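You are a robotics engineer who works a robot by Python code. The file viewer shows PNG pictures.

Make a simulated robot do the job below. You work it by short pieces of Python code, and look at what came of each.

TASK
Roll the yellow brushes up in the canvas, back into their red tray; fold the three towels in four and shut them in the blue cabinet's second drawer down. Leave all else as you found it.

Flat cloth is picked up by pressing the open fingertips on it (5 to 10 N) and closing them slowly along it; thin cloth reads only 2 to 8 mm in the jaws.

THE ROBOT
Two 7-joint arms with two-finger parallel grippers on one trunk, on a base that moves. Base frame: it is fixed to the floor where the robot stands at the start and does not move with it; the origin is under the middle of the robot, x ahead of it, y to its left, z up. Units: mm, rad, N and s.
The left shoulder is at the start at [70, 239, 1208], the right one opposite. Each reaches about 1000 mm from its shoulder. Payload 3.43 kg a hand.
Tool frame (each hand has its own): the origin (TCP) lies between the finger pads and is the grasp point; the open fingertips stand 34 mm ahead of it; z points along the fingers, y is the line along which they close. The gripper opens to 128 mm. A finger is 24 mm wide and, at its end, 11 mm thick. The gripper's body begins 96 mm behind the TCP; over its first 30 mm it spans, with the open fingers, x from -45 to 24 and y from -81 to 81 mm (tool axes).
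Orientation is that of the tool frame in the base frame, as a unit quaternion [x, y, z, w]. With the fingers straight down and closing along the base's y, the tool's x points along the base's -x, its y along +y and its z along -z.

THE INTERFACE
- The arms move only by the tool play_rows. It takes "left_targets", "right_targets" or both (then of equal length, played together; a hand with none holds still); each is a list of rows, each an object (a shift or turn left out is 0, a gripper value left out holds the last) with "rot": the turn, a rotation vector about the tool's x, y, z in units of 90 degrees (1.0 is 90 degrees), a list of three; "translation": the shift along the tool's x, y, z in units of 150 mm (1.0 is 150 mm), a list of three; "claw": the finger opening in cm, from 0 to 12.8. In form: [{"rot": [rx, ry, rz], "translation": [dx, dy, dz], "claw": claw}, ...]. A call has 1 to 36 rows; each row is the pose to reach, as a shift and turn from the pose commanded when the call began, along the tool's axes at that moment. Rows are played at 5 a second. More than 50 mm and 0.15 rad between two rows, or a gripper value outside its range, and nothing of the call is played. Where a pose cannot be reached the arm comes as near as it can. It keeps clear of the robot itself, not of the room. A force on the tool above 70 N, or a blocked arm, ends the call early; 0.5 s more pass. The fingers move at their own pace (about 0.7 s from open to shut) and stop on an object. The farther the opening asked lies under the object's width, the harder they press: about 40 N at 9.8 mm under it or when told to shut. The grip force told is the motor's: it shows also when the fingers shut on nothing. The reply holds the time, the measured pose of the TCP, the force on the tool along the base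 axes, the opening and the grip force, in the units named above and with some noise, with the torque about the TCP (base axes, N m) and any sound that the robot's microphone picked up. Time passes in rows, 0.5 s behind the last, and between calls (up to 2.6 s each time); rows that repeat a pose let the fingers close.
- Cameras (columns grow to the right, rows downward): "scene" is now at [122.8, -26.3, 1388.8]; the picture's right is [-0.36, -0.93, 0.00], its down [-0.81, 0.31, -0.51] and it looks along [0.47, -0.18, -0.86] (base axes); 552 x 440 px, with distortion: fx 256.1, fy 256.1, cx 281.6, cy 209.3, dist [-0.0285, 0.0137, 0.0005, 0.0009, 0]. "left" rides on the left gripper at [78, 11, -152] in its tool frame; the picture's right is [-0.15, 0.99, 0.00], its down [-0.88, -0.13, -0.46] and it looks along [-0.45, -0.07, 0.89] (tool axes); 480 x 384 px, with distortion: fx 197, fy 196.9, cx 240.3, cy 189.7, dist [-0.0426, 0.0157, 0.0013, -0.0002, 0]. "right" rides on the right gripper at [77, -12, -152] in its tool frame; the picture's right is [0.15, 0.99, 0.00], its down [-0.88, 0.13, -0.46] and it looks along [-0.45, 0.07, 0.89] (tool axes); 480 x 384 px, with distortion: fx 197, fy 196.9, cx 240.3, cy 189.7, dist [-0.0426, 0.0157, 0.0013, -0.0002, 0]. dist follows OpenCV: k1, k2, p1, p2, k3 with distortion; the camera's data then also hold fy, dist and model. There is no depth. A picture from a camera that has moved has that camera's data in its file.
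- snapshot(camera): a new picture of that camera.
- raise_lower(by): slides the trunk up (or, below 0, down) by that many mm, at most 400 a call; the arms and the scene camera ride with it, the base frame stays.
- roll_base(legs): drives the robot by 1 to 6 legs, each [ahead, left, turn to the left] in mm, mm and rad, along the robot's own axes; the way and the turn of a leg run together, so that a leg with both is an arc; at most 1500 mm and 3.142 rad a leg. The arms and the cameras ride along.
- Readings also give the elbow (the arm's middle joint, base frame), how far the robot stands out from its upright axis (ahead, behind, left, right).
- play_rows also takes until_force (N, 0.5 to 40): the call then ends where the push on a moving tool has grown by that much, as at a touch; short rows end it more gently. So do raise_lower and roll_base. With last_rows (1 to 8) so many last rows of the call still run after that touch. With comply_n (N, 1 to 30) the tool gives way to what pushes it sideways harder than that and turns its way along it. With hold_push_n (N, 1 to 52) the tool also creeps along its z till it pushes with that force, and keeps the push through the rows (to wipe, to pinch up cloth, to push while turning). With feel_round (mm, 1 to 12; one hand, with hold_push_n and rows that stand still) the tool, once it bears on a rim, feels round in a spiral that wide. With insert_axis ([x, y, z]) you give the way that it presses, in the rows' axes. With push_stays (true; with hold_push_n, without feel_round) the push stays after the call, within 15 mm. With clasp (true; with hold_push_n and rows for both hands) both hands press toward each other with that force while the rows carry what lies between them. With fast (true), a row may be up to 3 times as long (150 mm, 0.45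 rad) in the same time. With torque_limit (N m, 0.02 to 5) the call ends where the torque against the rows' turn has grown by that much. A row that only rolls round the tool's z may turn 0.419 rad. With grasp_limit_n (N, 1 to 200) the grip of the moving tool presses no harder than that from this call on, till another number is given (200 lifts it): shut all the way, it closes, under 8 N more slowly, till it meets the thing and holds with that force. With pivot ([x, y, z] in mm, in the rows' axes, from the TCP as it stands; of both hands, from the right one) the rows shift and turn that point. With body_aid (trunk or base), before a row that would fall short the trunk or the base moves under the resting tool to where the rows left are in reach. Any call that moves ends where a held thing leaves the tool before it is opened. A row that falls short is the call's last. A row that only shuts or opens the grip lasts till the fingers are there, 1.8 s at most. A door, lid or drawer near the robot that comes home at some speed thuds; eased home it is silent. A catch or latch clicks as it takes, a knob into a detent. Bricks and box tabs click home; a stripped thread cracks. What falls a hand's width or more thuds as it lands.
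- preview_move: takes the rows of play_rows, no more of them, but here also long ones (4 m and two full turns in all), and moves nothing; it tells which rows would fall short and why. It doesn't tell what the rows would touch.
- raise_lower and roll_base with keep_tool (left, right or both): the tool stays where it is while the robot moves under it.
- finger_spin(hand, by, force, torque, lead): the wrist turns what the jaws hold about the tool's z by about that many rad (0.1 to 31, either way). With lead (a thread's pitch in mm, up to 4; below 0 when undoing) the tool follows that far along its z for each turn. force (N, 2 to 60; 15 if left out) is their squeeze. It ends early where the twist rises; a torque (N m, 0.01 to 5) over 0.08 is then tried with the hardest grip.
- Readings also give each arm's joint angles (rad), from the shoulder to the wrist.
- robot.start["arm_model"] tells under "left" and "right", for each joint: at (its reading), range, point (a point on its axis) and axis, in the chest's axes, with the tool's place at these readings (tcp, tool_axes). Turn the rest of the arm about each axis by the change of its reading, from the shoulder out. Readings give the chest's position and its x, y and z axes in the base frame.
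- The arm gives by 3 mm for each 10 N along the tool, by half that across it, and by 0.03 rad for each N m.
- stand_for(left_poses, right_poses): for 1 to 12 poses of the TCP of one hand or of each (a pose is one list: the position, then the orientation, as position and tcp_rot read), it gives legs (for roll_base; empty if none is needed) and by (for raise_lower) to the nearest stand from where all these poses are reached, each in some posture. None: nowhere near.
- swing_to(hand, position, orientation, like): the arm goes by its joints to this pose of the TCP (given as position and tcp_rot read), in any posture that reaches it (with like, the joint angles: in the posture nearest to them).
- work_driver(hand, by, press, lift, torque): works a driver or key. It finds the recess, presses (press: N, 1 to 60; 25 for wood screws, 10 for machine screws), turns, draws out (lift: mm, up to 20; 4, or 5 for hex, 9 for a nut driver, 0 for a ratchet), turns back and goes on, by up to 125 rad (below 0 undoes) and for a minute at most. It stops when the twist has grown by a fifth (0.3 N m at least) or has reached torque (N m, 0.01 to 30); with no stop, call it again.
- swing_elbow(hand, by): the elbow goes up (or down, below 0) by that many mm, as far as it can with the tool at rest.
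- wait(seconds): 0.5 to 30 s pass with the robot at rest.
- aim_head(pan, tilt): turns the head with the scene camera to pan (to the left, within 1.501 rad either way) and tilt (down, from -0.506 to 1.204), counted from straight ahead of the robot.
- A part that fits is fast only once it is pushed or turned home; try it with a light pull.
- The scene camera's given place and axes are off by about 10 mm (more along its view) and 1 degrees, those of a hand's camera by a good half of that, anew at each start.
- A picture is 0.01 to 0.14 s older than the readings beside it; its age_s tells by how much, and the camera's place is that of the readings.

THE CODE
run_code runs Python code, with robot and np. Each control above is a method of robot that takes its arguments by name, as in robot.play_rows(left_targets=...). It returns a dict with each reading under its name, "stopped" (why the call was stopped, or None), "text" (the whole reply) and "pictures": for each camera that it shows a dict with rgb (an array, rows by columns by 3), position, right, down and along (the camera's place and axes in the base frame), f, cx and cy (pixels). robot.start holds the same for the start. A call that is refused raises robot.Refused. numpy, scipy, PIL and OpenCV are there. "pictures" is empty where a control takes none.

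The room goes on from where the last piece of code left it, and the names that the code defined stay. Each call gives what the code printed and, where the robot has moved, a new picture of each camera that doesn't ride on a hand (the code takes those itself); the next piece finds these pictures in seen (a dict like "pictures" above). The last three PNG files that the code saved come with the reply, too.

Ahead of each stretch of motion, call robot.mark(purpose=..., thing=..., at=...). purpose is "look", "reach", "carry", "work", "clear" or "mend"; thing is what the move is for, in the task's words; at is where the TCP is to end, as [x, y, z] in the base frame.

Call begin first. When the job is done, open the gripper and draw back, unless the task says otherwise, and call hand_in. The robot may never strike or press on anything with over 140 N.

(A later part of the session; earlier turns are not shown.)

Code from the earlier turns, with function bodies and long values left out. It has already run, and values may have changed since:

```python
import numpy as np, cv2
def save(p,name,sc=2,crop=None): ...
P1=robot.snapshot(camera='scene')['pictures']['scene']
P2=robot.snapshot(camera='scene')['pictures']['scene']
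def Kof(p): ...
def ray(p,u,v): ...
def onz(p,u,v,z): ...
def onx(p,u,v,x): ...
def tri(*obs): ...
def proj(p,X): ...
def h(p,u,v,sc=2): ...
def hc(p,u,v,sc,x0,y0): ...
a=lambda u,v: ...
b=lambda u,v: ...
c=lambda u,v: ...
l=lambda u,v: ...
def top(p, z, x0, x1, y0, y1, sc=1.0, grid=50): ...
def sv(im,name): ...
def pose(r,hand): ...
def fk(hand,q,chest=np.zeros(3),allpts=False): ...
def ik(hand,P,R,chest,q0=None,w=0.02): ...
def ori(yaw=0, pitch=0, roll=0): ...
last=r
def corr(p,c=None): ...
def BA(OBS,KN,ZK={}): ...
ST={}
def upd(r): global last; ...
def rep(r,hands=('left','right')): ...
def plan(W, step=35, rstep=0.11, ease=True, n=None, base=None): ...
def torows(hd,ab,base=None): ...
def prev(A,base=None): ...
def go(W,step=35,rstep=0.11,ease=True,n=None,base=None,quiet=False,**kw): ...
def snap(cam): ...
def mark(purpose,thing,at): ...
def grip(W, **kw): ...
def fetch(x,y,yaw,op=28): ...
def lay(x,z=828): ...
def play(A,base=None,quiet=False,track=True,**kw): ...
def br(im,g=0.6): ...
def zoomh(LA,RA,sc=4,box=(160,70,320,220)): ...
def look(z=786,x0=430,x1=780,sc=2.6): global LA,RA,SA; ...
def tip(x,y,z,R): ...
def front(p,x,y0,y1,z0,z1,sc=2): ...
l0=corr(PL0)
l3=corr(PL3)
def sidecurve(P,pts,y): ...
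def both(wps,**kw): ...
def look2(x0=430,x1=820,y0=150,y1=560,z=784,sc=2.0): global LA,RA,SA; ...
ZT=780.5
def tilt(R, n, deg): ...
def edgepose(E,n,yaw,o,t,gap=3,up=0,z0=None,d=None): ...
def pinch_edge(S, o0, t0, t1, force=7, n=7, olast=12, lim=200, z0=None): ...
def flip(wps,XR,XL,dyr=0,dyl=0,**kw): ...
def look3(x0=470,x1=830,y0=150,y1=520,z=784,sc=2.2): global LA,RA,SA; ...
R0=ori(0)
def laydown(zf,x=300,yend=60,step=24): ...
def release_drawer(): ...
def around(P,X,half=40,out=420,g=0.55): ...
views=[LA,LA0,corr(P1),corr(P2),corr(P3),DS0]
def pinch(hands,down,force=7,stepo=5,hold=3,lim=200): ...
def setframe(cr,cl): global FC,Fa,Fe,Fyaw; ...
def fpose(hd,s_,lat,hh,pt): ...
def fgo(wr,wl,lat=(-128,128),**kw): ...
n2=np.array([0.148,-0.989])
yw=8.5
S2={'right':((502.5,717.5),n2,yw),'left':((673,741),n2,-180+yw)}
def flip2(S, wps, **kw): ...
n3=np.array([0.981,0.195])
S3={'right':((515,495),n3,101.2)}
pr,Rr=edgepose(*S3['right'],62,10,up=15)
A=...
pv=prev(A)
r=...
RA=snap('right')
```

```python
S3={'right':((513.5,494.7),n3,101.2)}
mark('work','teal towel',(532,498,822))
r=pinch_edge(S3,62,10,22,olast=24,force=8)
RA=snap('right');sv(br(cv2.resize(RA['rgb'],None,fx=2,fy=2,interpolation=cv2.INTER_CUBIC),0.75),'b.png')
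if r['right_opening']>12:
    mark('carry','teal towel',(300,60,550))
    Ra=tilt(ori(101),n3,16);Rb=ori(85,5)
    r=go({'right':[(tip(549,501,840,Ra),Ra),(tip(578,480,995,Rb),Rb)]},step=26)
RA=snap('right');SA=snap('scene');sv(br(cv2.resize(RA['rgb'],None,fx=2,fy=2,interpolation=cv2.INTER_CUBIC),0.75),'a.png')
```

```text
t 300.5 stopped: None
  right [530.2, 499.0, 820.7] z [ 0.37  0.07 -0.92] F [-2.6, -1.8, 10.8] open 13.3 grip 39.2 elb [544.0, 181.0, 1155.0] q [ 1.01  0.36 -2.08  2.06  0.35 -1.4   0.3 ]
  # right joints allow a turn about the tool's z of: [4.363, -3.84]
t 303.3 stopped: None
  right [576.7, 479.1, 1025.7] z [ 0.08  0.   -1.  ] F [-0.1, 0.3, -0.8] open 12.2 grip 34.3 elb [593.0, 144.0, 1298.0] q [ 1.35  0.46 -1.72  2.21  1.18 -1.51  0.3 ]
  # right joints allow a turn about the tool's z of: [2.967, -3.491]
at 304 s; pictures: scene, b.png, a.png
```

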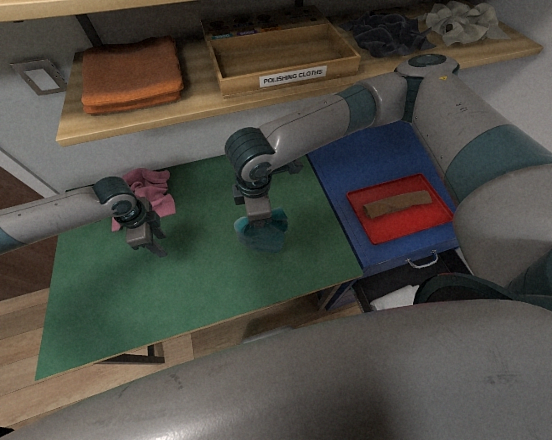

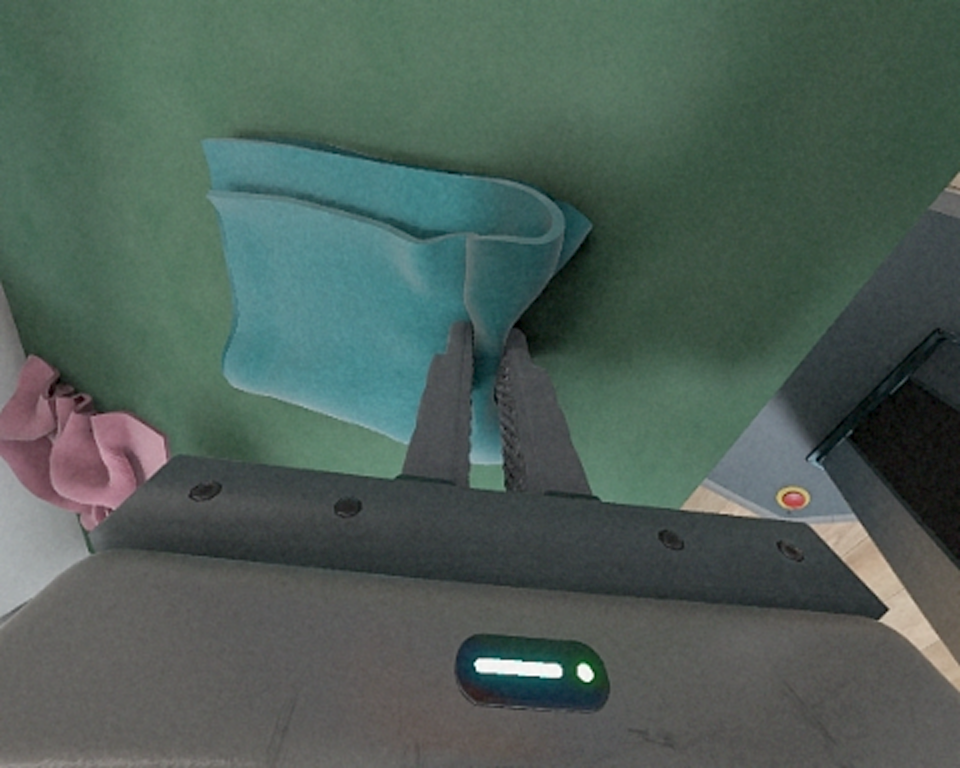

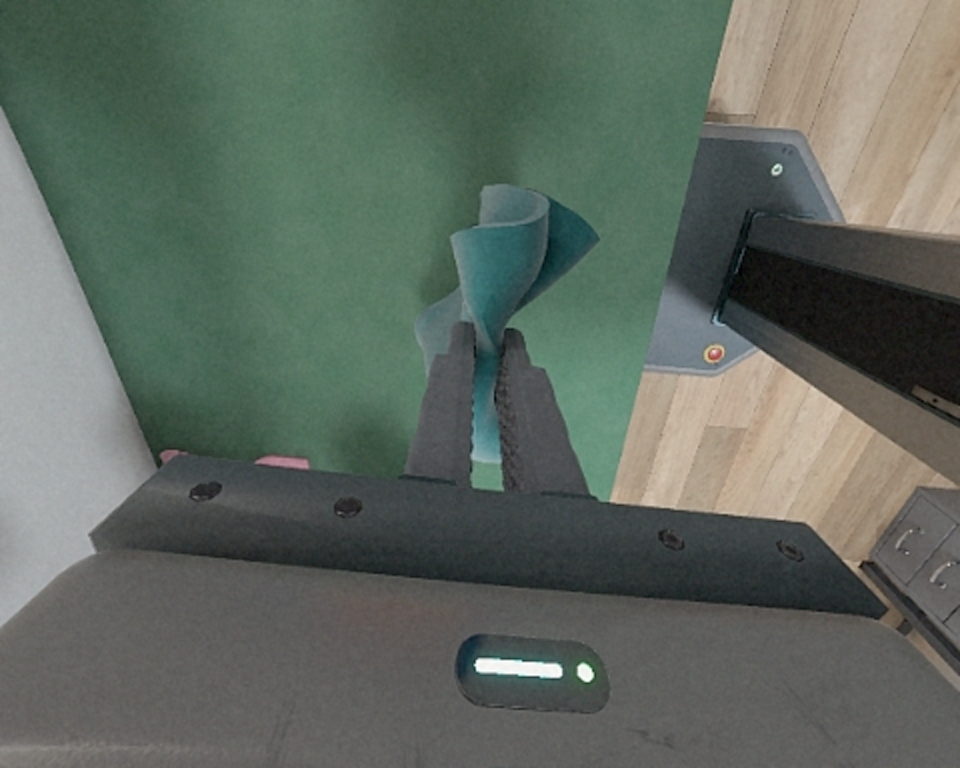

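```python
A=plan({'right':[((548,260,1040),ori(55)),((485,90,1040),ori(30)),((380,-60,1005),ori(8)),((305,-92,880),R0),((300,-105,760),R0)]},step=42)
pv=prev(A)
if 'every row' in pv['text']: r=play(A)
RA=snap('right');sv(br(cv2.resize(RA['rgb'],None,fx=2,fy=2,interpolation=cv2.INTER_CUBIC),0.7),'b.png')
def laydown(zf,x=300,yend=60,k=1.0,step=24,hend=17):
    w=[]
    for dy,hh,t in((-195,200,0),(-165,165,2),(-110,120,4),(-60,72,6),(-20,34,8),(0,hend/k,8)):
        R=tilt(ori(0),(0,-1),t) if t else ori(0);w.append((tip(x,yend+dy*k,zf+hh*k,R),R))
    A=plan({'right':w},step=step);pv=prev(A)
    if 'every row' in pv['text']: return play(A)
if r['right_opening']>8:
    r=laydown(494,x=300,yend=62,k=0.92,hend=20)
RA=snap('right');SA=snap('scene');sv(br(cv2.resize(RA['rgb'],None,fx=2,fy=2,interpolation=cv2.INTER_CUBIC),0.7),'a.png')
```

```text
25 rows: every row is in reach
t 311.8 stopped: None
  right [299.0, -106.4, 757.9] z [-0.01 -0.   -1.  ] F [0.4, 0.1, -0.2] open 11.9 grip 32.3 elb [239.0, -122.0, 1328.0] q [ 0.77  1.48 -2.16  1.64  0.94 -0.23  0.71]
  # right joints allow a turn about the tool's z of: [2.443, -3.84]
16 rows: every row is in reach
t 315.4 stopped: None
  right [298.2, 66.1, 547.6] z [-0.01 -0.14 -0.99] F [0.5, -1.1, 2.0] open 11.9 grip 33.5 elb [247.0, -12.0, 1098.0] q [ 0.14  0.9  -1.55  1.32  0.29 -0.59  1.3 ]
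  # right joints allow a turn about the tool's z of: [4.014, -5.236]
at 316 s; pictures: scene, b.png, a.png
```

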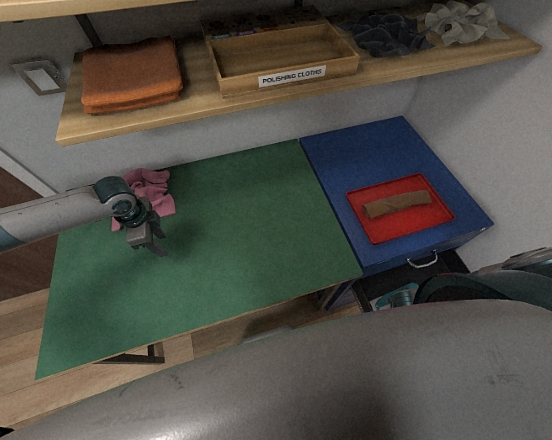

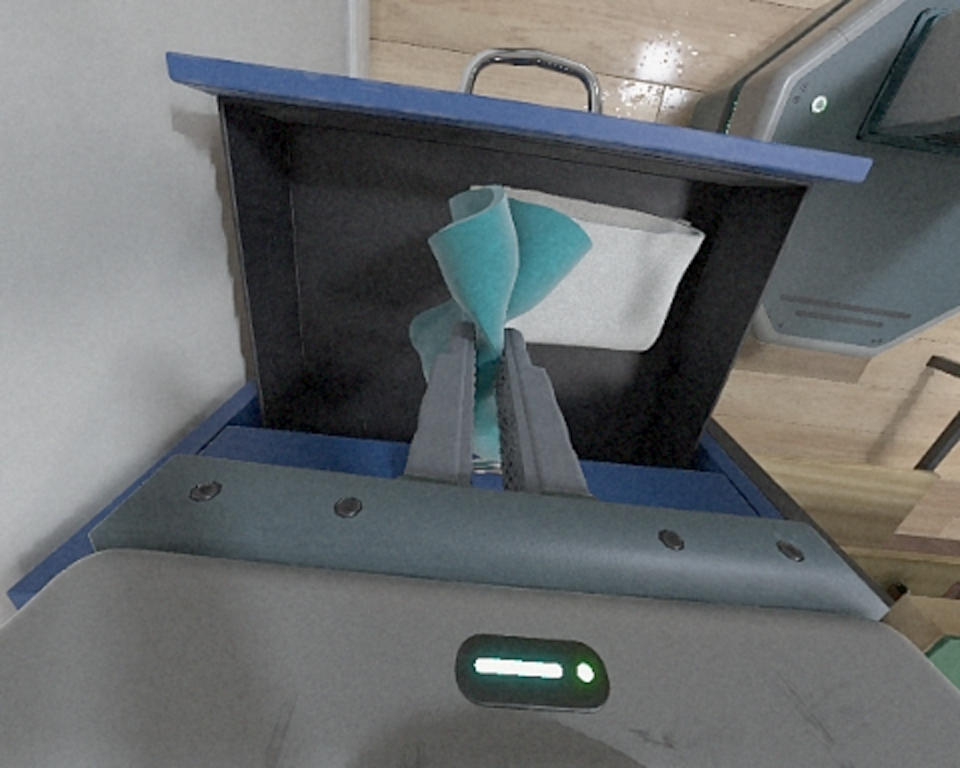

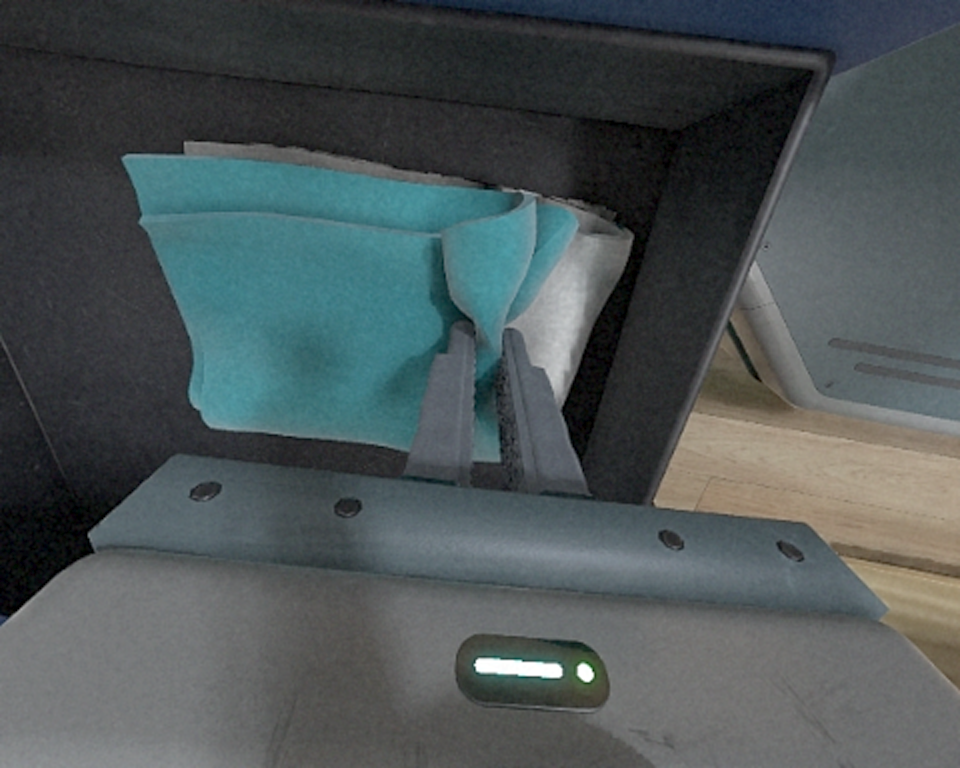

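```python
import inspect
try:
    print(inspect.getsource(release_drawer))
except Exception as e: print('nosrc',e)
release_drawer()
RA=snap('right')
save(top(RA,505,180,440,-200,160,2.5),'a.png') if False else None
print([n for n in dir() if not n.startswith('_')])
```

```text
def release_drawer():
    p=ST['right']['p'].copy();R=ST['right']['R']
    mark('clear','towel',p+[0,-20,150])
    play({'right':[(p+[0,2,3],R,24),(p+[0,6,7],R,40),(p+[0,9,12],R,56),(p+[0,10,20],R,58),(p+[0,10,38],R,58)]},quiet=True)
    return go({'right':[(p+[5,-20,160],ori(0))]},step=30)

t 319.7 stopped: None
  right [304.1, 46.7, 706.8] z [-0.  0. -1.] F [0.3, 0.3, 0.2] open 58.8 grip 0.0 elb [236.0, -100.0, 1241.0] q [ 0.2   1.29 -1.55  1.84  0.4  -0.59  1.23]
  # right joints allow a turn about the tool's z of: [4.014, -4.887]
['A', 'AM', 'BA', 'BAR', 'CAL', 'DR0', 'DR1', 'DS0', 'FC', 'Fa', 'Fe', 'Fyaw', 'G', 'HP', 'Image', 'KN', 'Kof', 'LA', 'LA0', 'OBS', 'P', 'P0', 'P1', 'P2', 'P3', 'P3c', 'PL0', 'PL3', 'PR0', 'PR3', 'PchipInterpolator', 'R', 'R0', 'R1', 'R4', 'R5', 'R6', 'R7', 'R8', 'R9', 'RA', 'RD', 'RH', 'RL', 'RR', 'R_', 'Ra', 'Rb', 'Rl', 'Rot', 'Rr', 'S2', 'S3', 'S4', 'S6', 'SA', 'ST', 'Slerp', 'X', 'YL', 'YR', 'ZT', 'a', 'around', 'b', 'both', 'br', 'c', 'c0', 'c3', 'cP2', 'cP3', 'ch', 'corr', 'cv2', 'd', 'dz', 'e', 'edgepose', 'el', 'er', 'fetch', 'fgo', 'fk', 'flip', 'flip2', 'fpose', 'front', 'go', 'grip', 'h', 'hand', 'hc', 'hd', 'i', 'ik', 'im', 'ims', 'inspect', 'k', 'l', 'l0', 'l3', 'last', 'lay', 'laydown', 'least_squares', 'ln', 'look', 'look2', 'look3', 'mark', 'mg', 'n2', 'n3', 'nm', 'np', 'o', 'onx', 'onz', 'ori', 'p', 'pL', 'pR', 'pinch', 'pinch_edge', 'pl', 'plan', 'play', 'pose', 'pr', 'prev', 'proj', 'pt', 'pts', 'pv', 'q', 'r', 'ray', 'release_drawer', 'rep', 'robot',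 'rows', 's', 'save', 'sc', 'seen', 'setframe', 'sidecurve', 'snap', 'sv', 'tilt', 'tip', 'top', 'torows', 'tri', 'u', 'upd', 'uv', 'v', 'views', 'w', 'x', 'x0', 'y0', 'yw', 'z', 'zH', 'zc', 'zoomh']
at 320 s; pictures: scene
```

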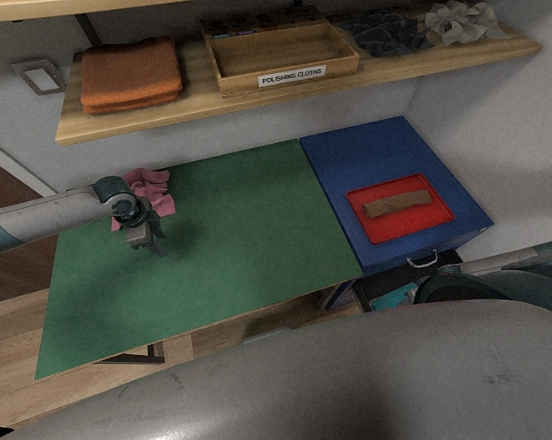

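```python
LA=snap('left');RA=snap('right');SA=snap('scene')
sv(top(RA,505,180,440,-200,160,2.5),'a.png')
sv(np.hstack([cv2.resize(P['rgb'],None,fx=1.5,fy=1.5,interpolation=cv2.INTER_CUBIC) for P in(RA,LA)]),'b.png')
sv(np.hstack([top(LA,784,700,1080,680,1060,2),top(SA,784,700,1080,680,1060,2)]),'c.png')
```

```text
at 320 s; pictures: a.png, b.png, c.png
```

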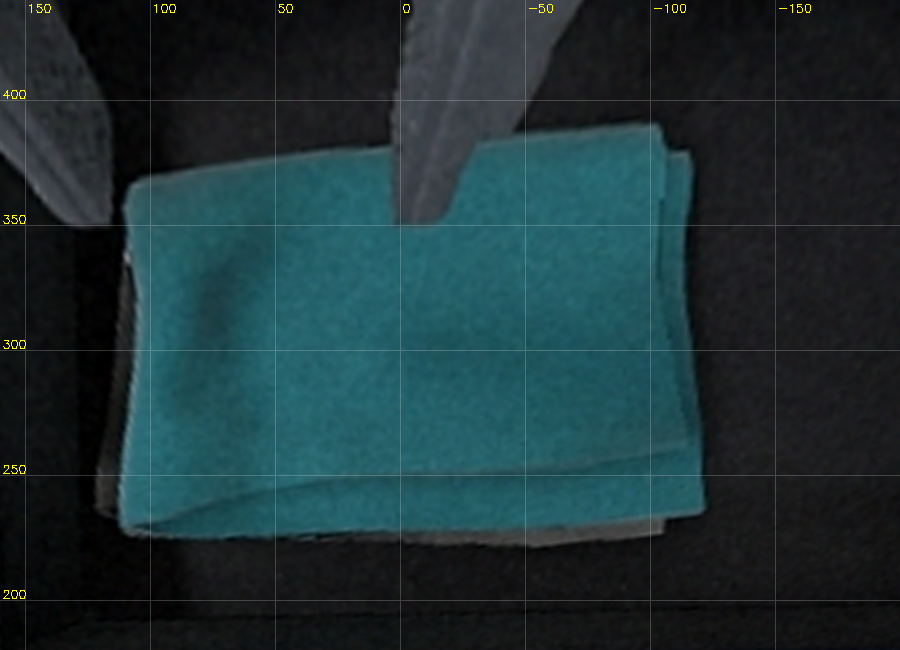

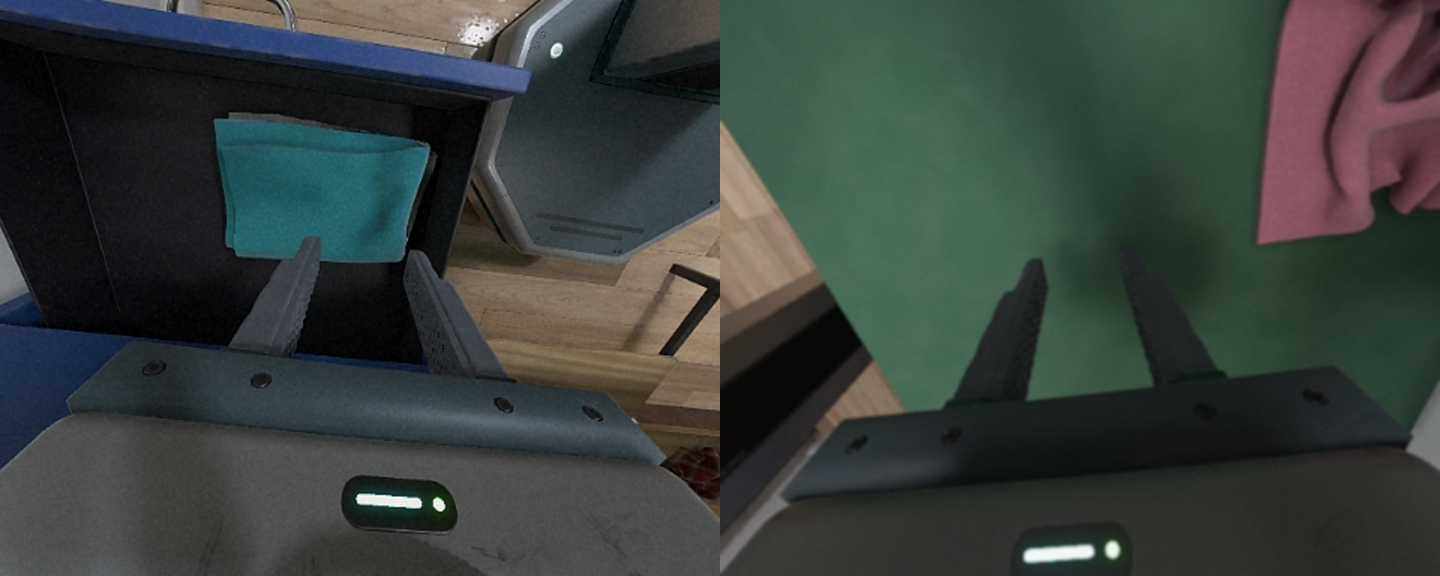

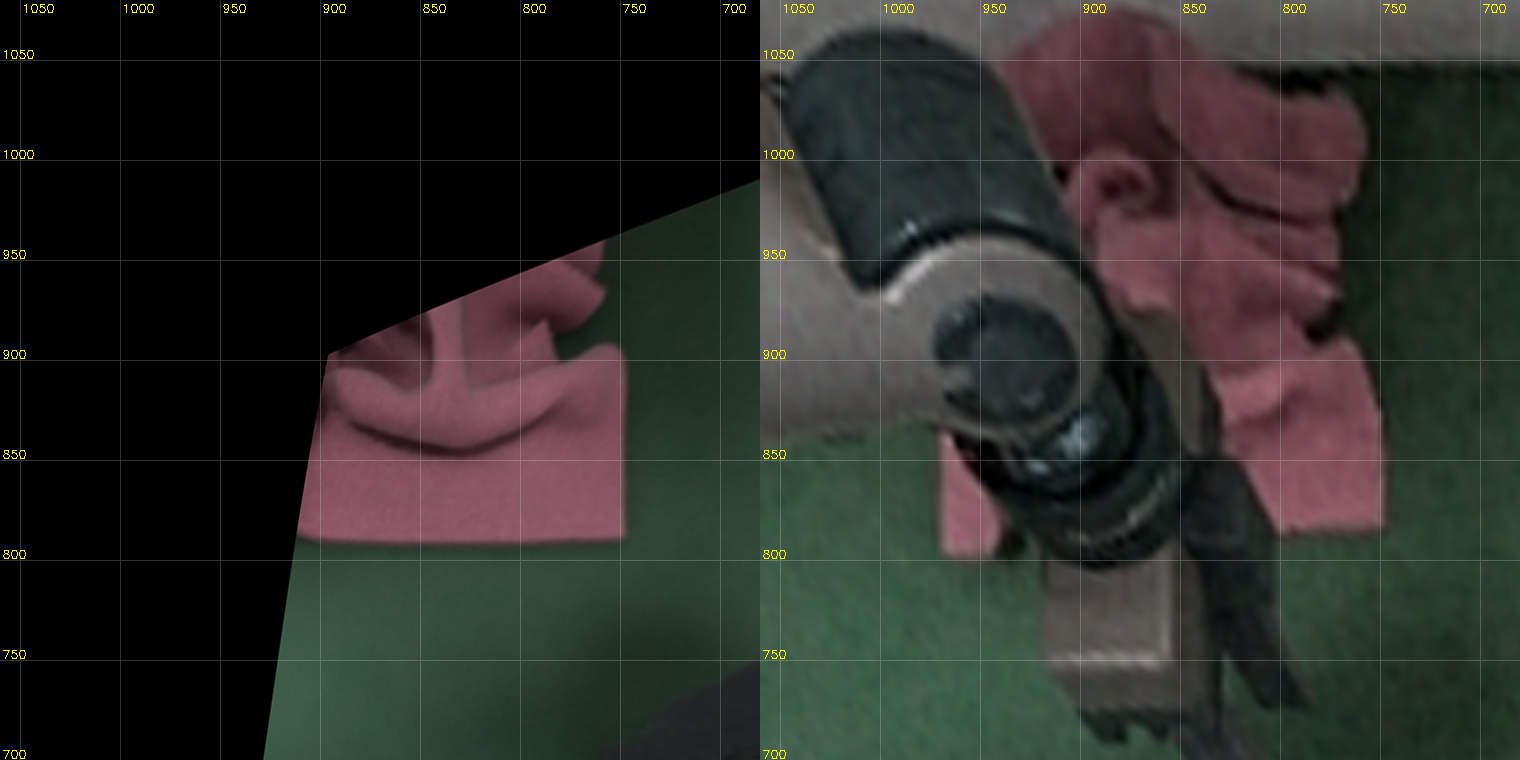

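```python
sv(np.hstack([br(top(P,0,-400,1100,200,1700,0.45,grid=100),0.7) for P in (LA,RA,SA)]),'a.png')
print({k:v for k,v in last.items() if k not in('text','pictures')})
print(ST['left'],ST['right'])
```

```text
{'stopped': None, 'time_s': 319.7, 'left_position': [660.6, 773.5, 879.0], 'left_tcp_rot': [0.708, 0.706, -0.002, 0.002], 'left_contact_force': [0.0, 0.0, 0.5], 'left_torque': [0.0, -0.01, -0.01], 'left_opening': 50.7, 'left_finger_force': 0.1, 'left_joint angles': [1.117, 0.745, -1.688, 1.801, 1.129, -1.243, -0.431], 'left_elbow': [500.0, 1050.0, 1236.0], 'right_position': [304.1, 46.7, 706.8], 'right_tcp_rot': [0.0, 1.0, 0.0, -0.001], 'right_contact_force': [0.3, 0.3, 0.2], 'right_torque': [-0.07, 0.07, -0.02], 'right_opening': 58.8, 'right_finger_force': 0.0, 'right_joint angles': [0.197, 1.292, -1.548, 1.84, 0.401, -0.588, 1.23], 'right_elbow': [236.0, -100.0, 1241.0], "right joints allow a turn about the tool's z of": [4.014, -4.887], 'trunk travel left (down, up)': [-868.0, 72.0], 'robot x, y, heading': [130.7, 537.7, 0.013], 'stands out': [600.0, 300.0, 580.0, 720.0], 'chest position': [135.7, 540.0, 1387.1], 'chest axes': [[1.0, 0.0059, -0.0026], [-0.0059, 1.0, 0.0009], [0.0026, -0.0008, 1.0]], 'head pan, tilt': [-0.3, 1.03]}
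{'p': array([660.52, 773.96, 878.97]), 'R': array([[ 0.  ,  1.  , -0.  ],
       [ 1.  , -0.  , -0.01],
       [-0.01,  0.  , -1.  ]]), 'o': 50.7, 'q': [1.117, 0.745, -1.688, 1.801, 1.129, -1.243, -0.431], 'pm': array([660.6, 773.5, 879. ])} {'p': array([304.44,  46.61, 707.44]), 'R': array([[-1.,  0., -0.],
       [-0.,  1.,  0.],
       [ 0.,  0., -1.]]), 'o': 58.8, 'q': [0.197, 1.292, -1.548, 1.84, 0.401, -0.588, 1.23], 'pm': array([304.1,  46.7, 706.8])}
at 320 s; pictures: none, as the robot has not moved
```

View a.png

```text
The path a.png is not an absolute path, it should start with `/`. Maybe you meant /a.png?
```

```python
im=np.hstack([br(top(P,0,-400,1100,200,1700,0.35,grid=100),0.7) for P in (LA,RA,SA)]);print(im.shape);sv(im,'d.png')
```

```text
(525, 1575, 3)
at 320 s; pictures: d.png
```

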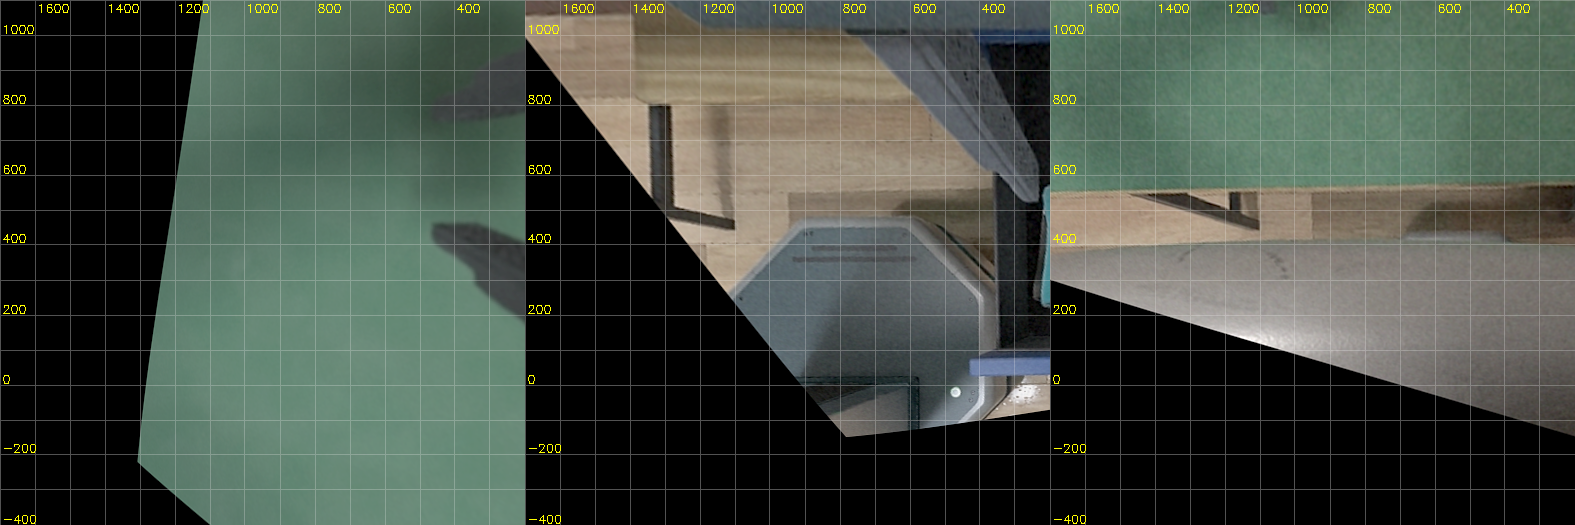

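```python
print(type(views), (list(views.keys()) if isinstance(views,dict) else len(views)))
g=globals()
pics=[]
for n,v in list(g.items()):
    if isinstance(v,dict) and 'rgb' in v: pics.append((n,v))
    elif isinstance(v,dict):
        for k,x in v.items():
            if isinstance(x,dict) and 'rgb' in x: pics.append((n+'/'+str(k),x))
    elif isinstance(v,(list,tuple)) and n!='pics':
        for k,x in enumerate(v):
            if isinstance(x,dict) and 'rgb' in x: pics.append((n+'/'+str(k),x))
for n,x in pics: print(n,x['rgb'].shape,np.round(x['position']),np.round(x['along'],2))
```

```text
<class 'list'> 6
seen/scene (440, 552, 3) [ 258.  518. 1569.] [ 0.49 -0.15 -0.86]
P0 (440, 552, 3) [ 123.  -26. 1389.] [ 0.47 -0.18 -0.86]
PL0 (384, 480, 3) [260. 143. 796.] [ 0.45 -0.07 -0.89]
PR0 (384, 480, 3) [ 283. -265.  808.] [ 0.45  0.07 -0.89]
P1 (440, 552, 3) [ 128.   47. 1404.] [ 0.56  0.35 -0.75]
P2 (440, 552, 3) [ 154.   37. 1454.] [ 0.88  0.32 -0.35]
P (384, 480, 3) [369. 172. 988.] [ 0.45  0.07 -0.89]
P3 (440, 552, 3) [ 210.  415. 1570.] [ 0.49 -0.15 -0.86]
PL3 (384, 480, 3) [344. 581. 976.] [ 0.45 -0.06 -0.89]
PR3 (384, 480, 3) [369. 172. 988.] [ 0.45  0.07 -0.89]
R4 (384, 480, 3) [ 555.  -56. 1027.] [-0.07  0.46 -0.88]
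S4 (440, 552, 3) [ 203.  410. 1576.] [ 0.5  -0.15 -0.85]
R5 (384, 480, 3) [555. -49. 982.] [-0.07  0.46 -0.89]
R6 (384, 480, 3) [709. 354. 984.] [-0.07  0.46 -0.89]
S6 (440, 552, 3) [ 205.  413. 1576.] [ 0.5  -0.16 -0.85]
R7 (384, 480, 3) [ 710.  352. 1017.] [-0.07  0.46 -0.89]
R8 (384, 480, 3) [674. 356. 979.] [-0.07  0.46 -0.89]
R9 (384, 480, 3) [689. -52. 981.] [-0.07  0.46 -0.89]
RA (384, 480, 3) [228.  33. 859.] [ 0.46  0.07 -0.89]
LA (384, 480, 3) [ 671.  855. 1027.] [-0.07 -0.45 -0.89]
SA (440, 552, 3) [ 251.  515. 1576.] [ 0.5  -0.15 -0.85]
P3c (440, 552, 3) [ 203.  412. 1576.] [ 0.5  -0.15 -0.85]
c3 (384, 480, 3) [370. 170. 988.] [ 0.46  0.07 -0.89]
DR0 (384, 480, 3) [ 278.  -63. 1003.] [ 0.05  0.46 -0.88]
DS0 (440, 552, 3) [ 203.  410. 1576.] [ 0.5  -0.15 -0.85]
c0 (384, 480, 3) [ 284. -267.  808.] [ 0.46  0.07 -0.89]
l0 (384, 480, 3) [256. 141. 792.] [ 0.45 -0.07 -0.89]
l3 (384, 480, 3) [341. 579. 972.] [ 0.45 -0.06 -0.89]
cP3 (440, 552, 3) [ 203.  412. 1576.] [ 0.5  -0.15 -0.85]
cP2 (440, 552, 3) [ 147.   30. 1455.] [ 0.89  0.32 -0.33]
DR1 (384, 480, 3) [ 222. -111.  943.] [ 0.45  0.07 -0.89]
LA0 (384, 480, 3) [ 658.  809. 1028.] [-0.07 -0.45 -0.89]
views/0 (384, 480, 3) [ 785.  787. 1026.] [-0.07 -0.45 -0.89]
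views/1 (384, 480, 3) [ 658.  809. 1028.] [-0.07 -0.45 -0.89]
views/2 (440, 552, 3) [ 124.   39. 1410.] [ 0.57  0.35 -0.74]
views/3 (440, 552, 3) [ 147.   30. 1455.] [ 0.89  0.32 -0.33]
views/4 (440, 552, 3) [ 203.  412. 1576.] [ 0.5  -0.15 -0.85]
views/5 (440, 552, 3) [ 203.  410. 1576.] [ 0.5  -0.15 -0.85]
g/P0 (440, 552, 3) [ 123.  -26. 1389.] [ 0.47 -0.18 -0.86]
g/PL0 (384, 480, 3) [260. 143. 796.] [ 0.45 -0.07 -0.89]
g/PR0 (384, 480, 3) [ 283. -265.  808.] [ 0.45  0.07 -0.89]
g/P1 (440, 552, 3) [ 128.   47. 1404.] [ 0.56  0.35 -0.75]
g/P2 (440, 552, 3) [ 154.   37. 1454.] [ 0.88  0.32 -0.35]
g/P (384, 480, 3) [369. 172. 988.] [ 0.45  0.07 -0.89]
g/P3 (440, 552, 3) [ 210.  415. 1570.] [ 0.49 -0.15 -0.86]
g/PL3 (384, 480, 3) [344. 581. 976.] [ 0.45 -0.06 -0.89]
g/PR3 (384, 480, 3) [369. 172. 988.] [ 0.45  0.07 -0.89]
g/R4 (384, 480, 3) [ 555.  -56. 1027.] [-0.07  0.46 -0.88]
g/S4 (440, 552, 3) [ 203.  410. 1576.] [ 0.5  -0.15 -0.85]
g/R5 (384, 480, 3) [555. -49. 982.] [-0.07  0.46 -0.89]
g/R6 (384, 480, 3) [709. 354. 984.] [-0.07  0.46 -0.89]
g/S6 (440, 552, 3) [ 205.  413. 1576.] [ 0.5  -0.16 -0.85]
g/R7 (384, 480, 3) [ 710.  352. 1017.] [-0.07  0.46 -0.89]
g/R8 (384, 480, 3) [674. 356. 979.] [-0.07  0.46 -0.89]
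g/R9 (384, 480, 3) [689. -52. 981.] [-0.07  0.46 -0.89]
g/RA (384, 480, 3) [228.  33. 859.] [ 0.46  0.07 -0.89]
g/LA (384, 480, 3) [ 671.  855. 1027.] [-0.07 -0.45 -0.89]
g/SA (440, 552, 3) [ 251.  515. 1576.] [ 0.5  -0.15 -0.85]
g/P3c (440, 552, 3) [ 203.  412. 1576.] [ 0.5  -0.15 -0.85]
g/c3 (384, 480, 3) [370. 170. 988.] [ 0.46  0.07 -0.89]
g/DR0 (384, 480, 3) [ 278.  -63. 1003.] [ 0.05  0.46 -0.88]
g/DS0 (440, 552, 3) [ 203.  410. 1576.] [ 0.5  -0.15 -0.85]
g/c0 (384, 480, 3) [ 284. -267.  808.] [ 0.46  0.07 -0.89]
g/l0 (384, 480, 3) [256. 141. 792.] [ 0.45 -0.07 -0.89]
g/l3 (384, 480, 3) [341. 579. 972.] [ 0.45 -0.06 -0.89]
g/cP3 (440, 552, 3) [ 203.  412. 1576.] [ 0.5  -0.15 -0.85]
g/cP2 (440, 552, 3) [ 147.   30. 1455.] [ 0.89  0.32 -0.33]
g/DR1 (384, 480, 3) [ 222. -111.  943.] [ 0.45  0.07 -0.89]
g/LA0 (384, 480, 3) [ 658.  809. 1028.] [-0.07 -0.45 -0.89]
at 320 s; pictures: none, as the robot has not moved
```

```python
sv(np.hstack([br(cv2.resize(P['rgb'],None,fx=1.4,fy=1.4,interpolation=cv2.INTER_CUBIC),0.7) for P in (P1,P2)]),'a.png')
sv(np.hstack([br(top(P,0,-400,1100,200,1700,0.35,grid=100),0.7) for P in (P1,P2,l0,l3)]),'b.png')
sv(np.hstack([top(P,784,700,1080,680,1060,2) for P in views[:1]+views[2:3]]),'c.png')
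```

```text
at 320 s; pictures: a.png, c.png
```

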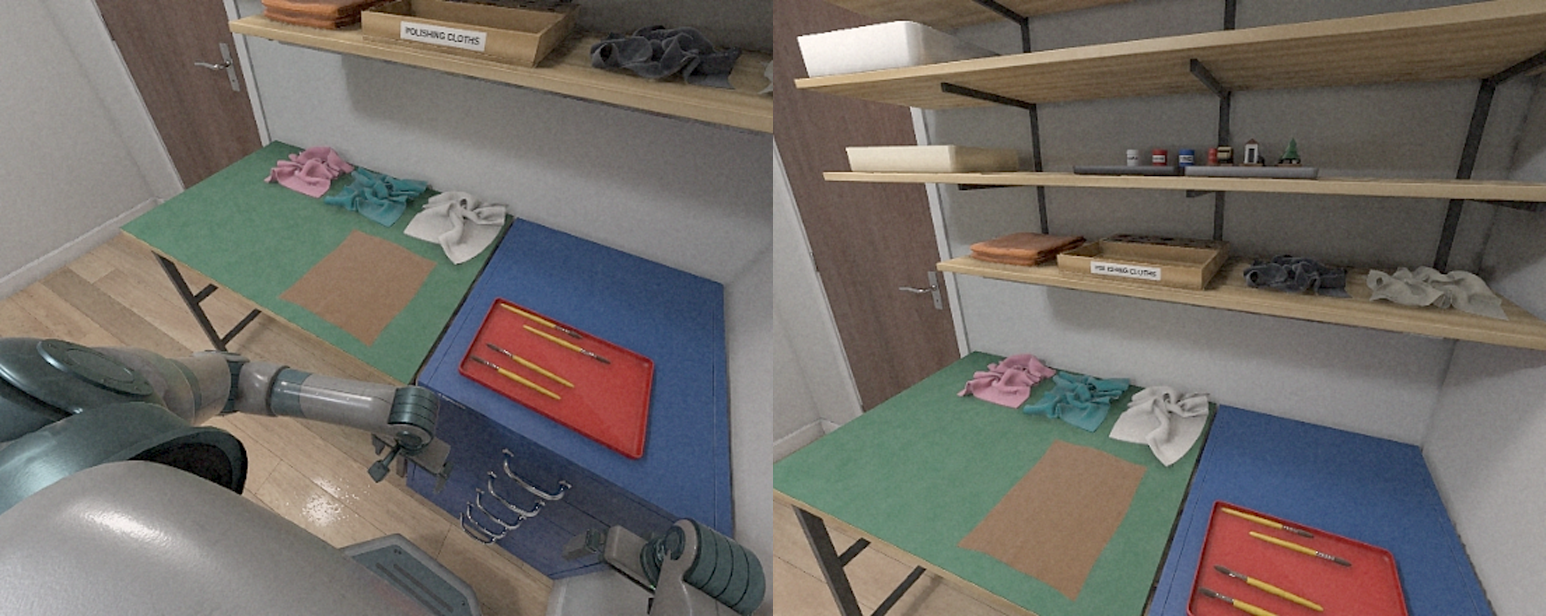

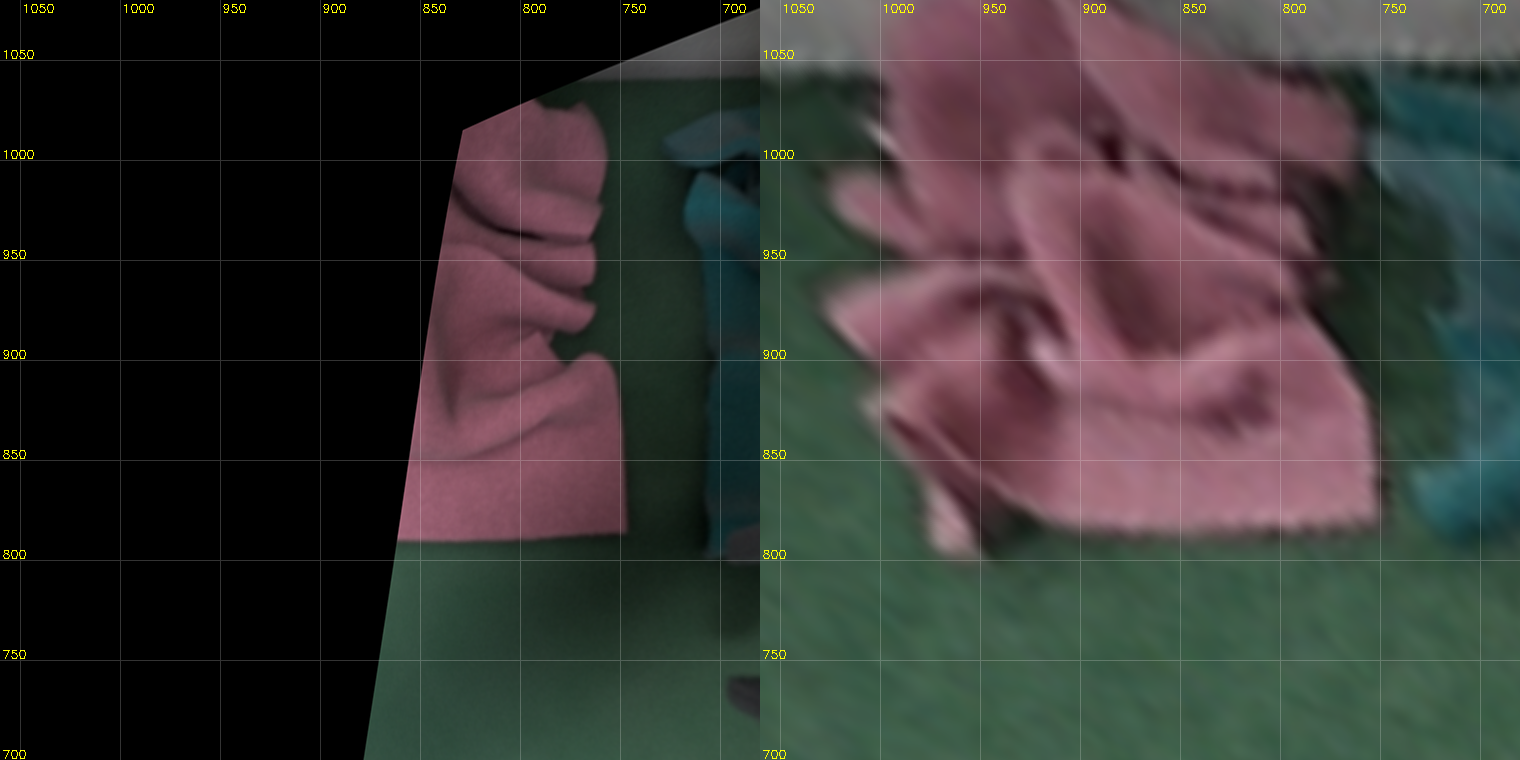

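```python
W={'right':[([325,65,850],ori(10),None),([430,220,925],ori(45),None),([650,440,885],ori(90),42)]}
A=plan(W,step=44,rstep=0.13);pv=prev(A)
if 'every row' in pv['text']:
    mark('reach','pink towel',[650,440,885]);play(A)
    mark('reach','pink towel',[650,730,885])
    r=upd(robot.roll_base(legs=[[3,290,-0.012]]));print(r['stopped'],r['robot x, y, heading'],r['chest position'],r['left_position'],r['right_position'])
    LA=snap('left');RA=snap('right');SA=snap('scene')
    sv(np.hstack([top(P,784,700,1080,680,1060,1.4) for P in(LA,RA,SA)]),'c.png')
```

```text
19 rows: every row is in reach
t 324.8 stopped: None
  right [649.5, 439.1, 884.9] z [-0. -0. -1.] F [0.1, 0.3, -0.1] open 42.5 grip 0.0 elb [526.0, 125.0, 1165.0] q [ 0.96  0.5  -1.46  1.8   1.   -1.5  -0.28]
  # right joints allow a turn about the tool's z of: [3.84, -2.967]
None [136.1, 833.9, -0.007] [140.9, 837.4, 1387.2] [666.8, 1062.6, 878.2] [650.8, 727.2, 885.0]
at 327 s; pictures: scene, c.png
```

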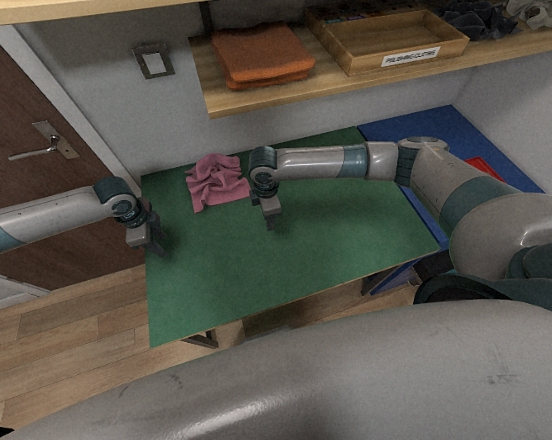

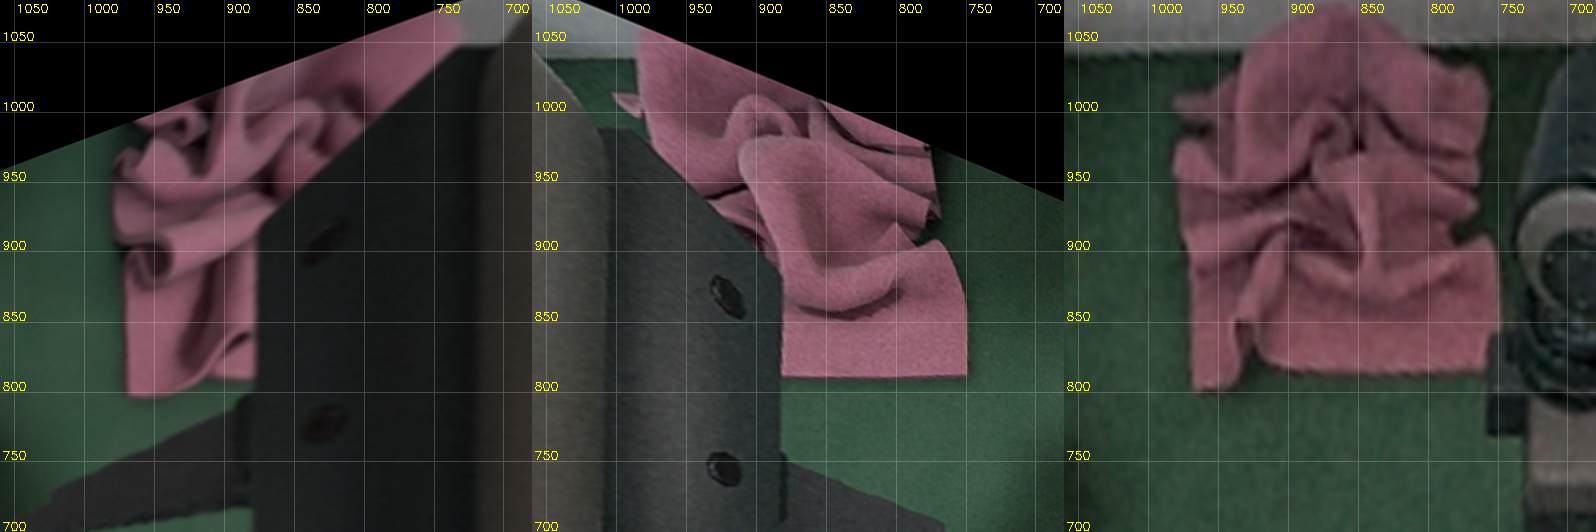

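```python
W={'right':[([826,766,866],ori(90),42)],'left':[([812,954,866],ori(-90),42)]}
A=plan(W,step=36);pv=prev(A)
if 'every row' in pv['text']:
    mark('reach','pink towel',[826,766,866]);play(A)
    LA=snap('left');RA=snap('right')
    sv(np.hstack([top(LA,783,760,900,890,1010,4,grid=10),top(RA,783,760,900,710,830,4,grid=10)]),'c.png')
    sv(zoomh(LA,RA),'a.png')
```

```text
7 rows: every row is in reach
t 329.8 stopped: None
  right [826.5, 764.8, 865.3] z [-0.  0. -1.] F [-0.5, 0.3, 0.5] open 42.5 grip 0.0 elb [579.0, 543.0, 1185.0] q [ 1.07  0.19 -1.4   1.02  1.11 -1.37 -0.74]
  left [811.7, 953.1, 866.5] z [ 0.  0. -1.] F [-0.2, 0.4, -0.3] open 42.2 grip 0.1 elb [588.0, 1184.0, 1221.0] q [ 1.16  0.34 -1.63  1.19  1.27 -1.25 -0.66]
  # left joints allow a turn about the tool's z of: [2.269, -3.84]
  # right joints allow a turn about the tool's z of: [4.363, -2.269]
at 330 s; pictures: scene, c.png, a.png
```

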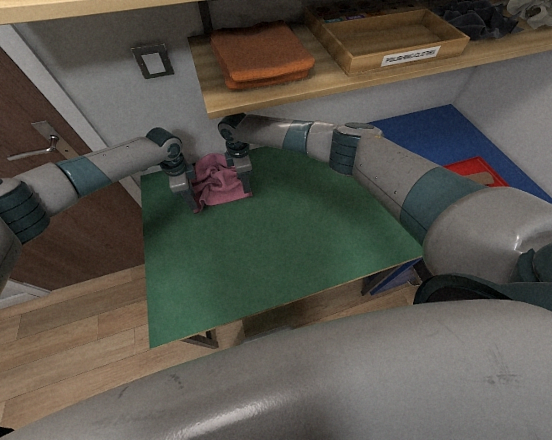

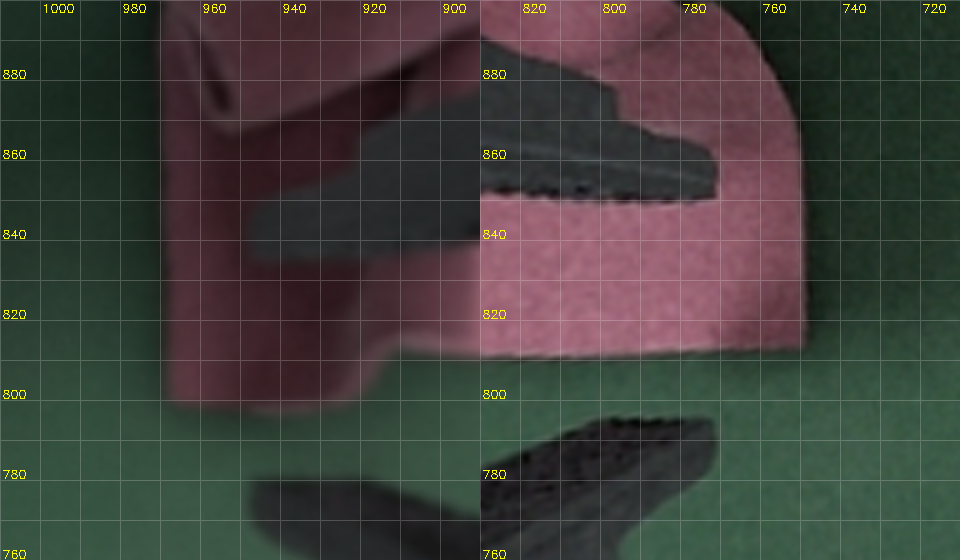

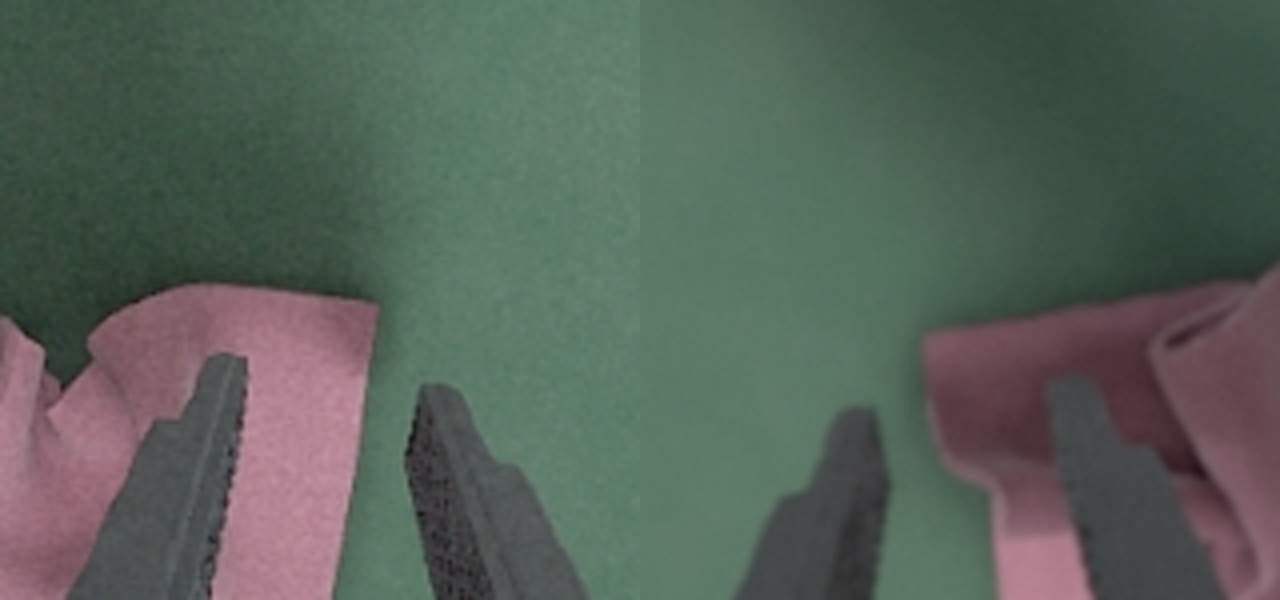

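```python
mark('reach','pink towel',[830,765,817])
go({'right':[([830,765,824],ori(90),42)],'left':[([816.5,955,824],ori(-90),42)]},step=20,quiet=True)
r=pinch(['right','left'],6.5)
LA=snap('left');RA=snap('right');sv(zoomh(LA,RA),'a.png')
```

```text
t 338.7 stopped: None
  right [826.9, 764.3, 816.3] z [ 0.11  0.   -0.99] F [0.6, -0.1, 8.1] open 6.1 grip 19.1 elb [563.0, 543.0, 1158.0] q [ 0.99  0.19 -1.42  1.02  0.97 -1.23 -0.69]
  left [813.1, 955.4, 816.6] z [ 0.11  0.   -0.99] F [1.4, 1.9, 6.8] open 4.8 grip 39.9 elb [574.0, 1183.0, 1191.0] q [ 1.09  0.34 -1.65  1.17  1.11 -1.12 -0.59]
  # left joints allow a turn about the tool's z of: [2.443, -4.363]
  # right joints allow a turn about the tool's z of: [4.363, -2.269]
at 339 s; pictures: scene, a.png
```

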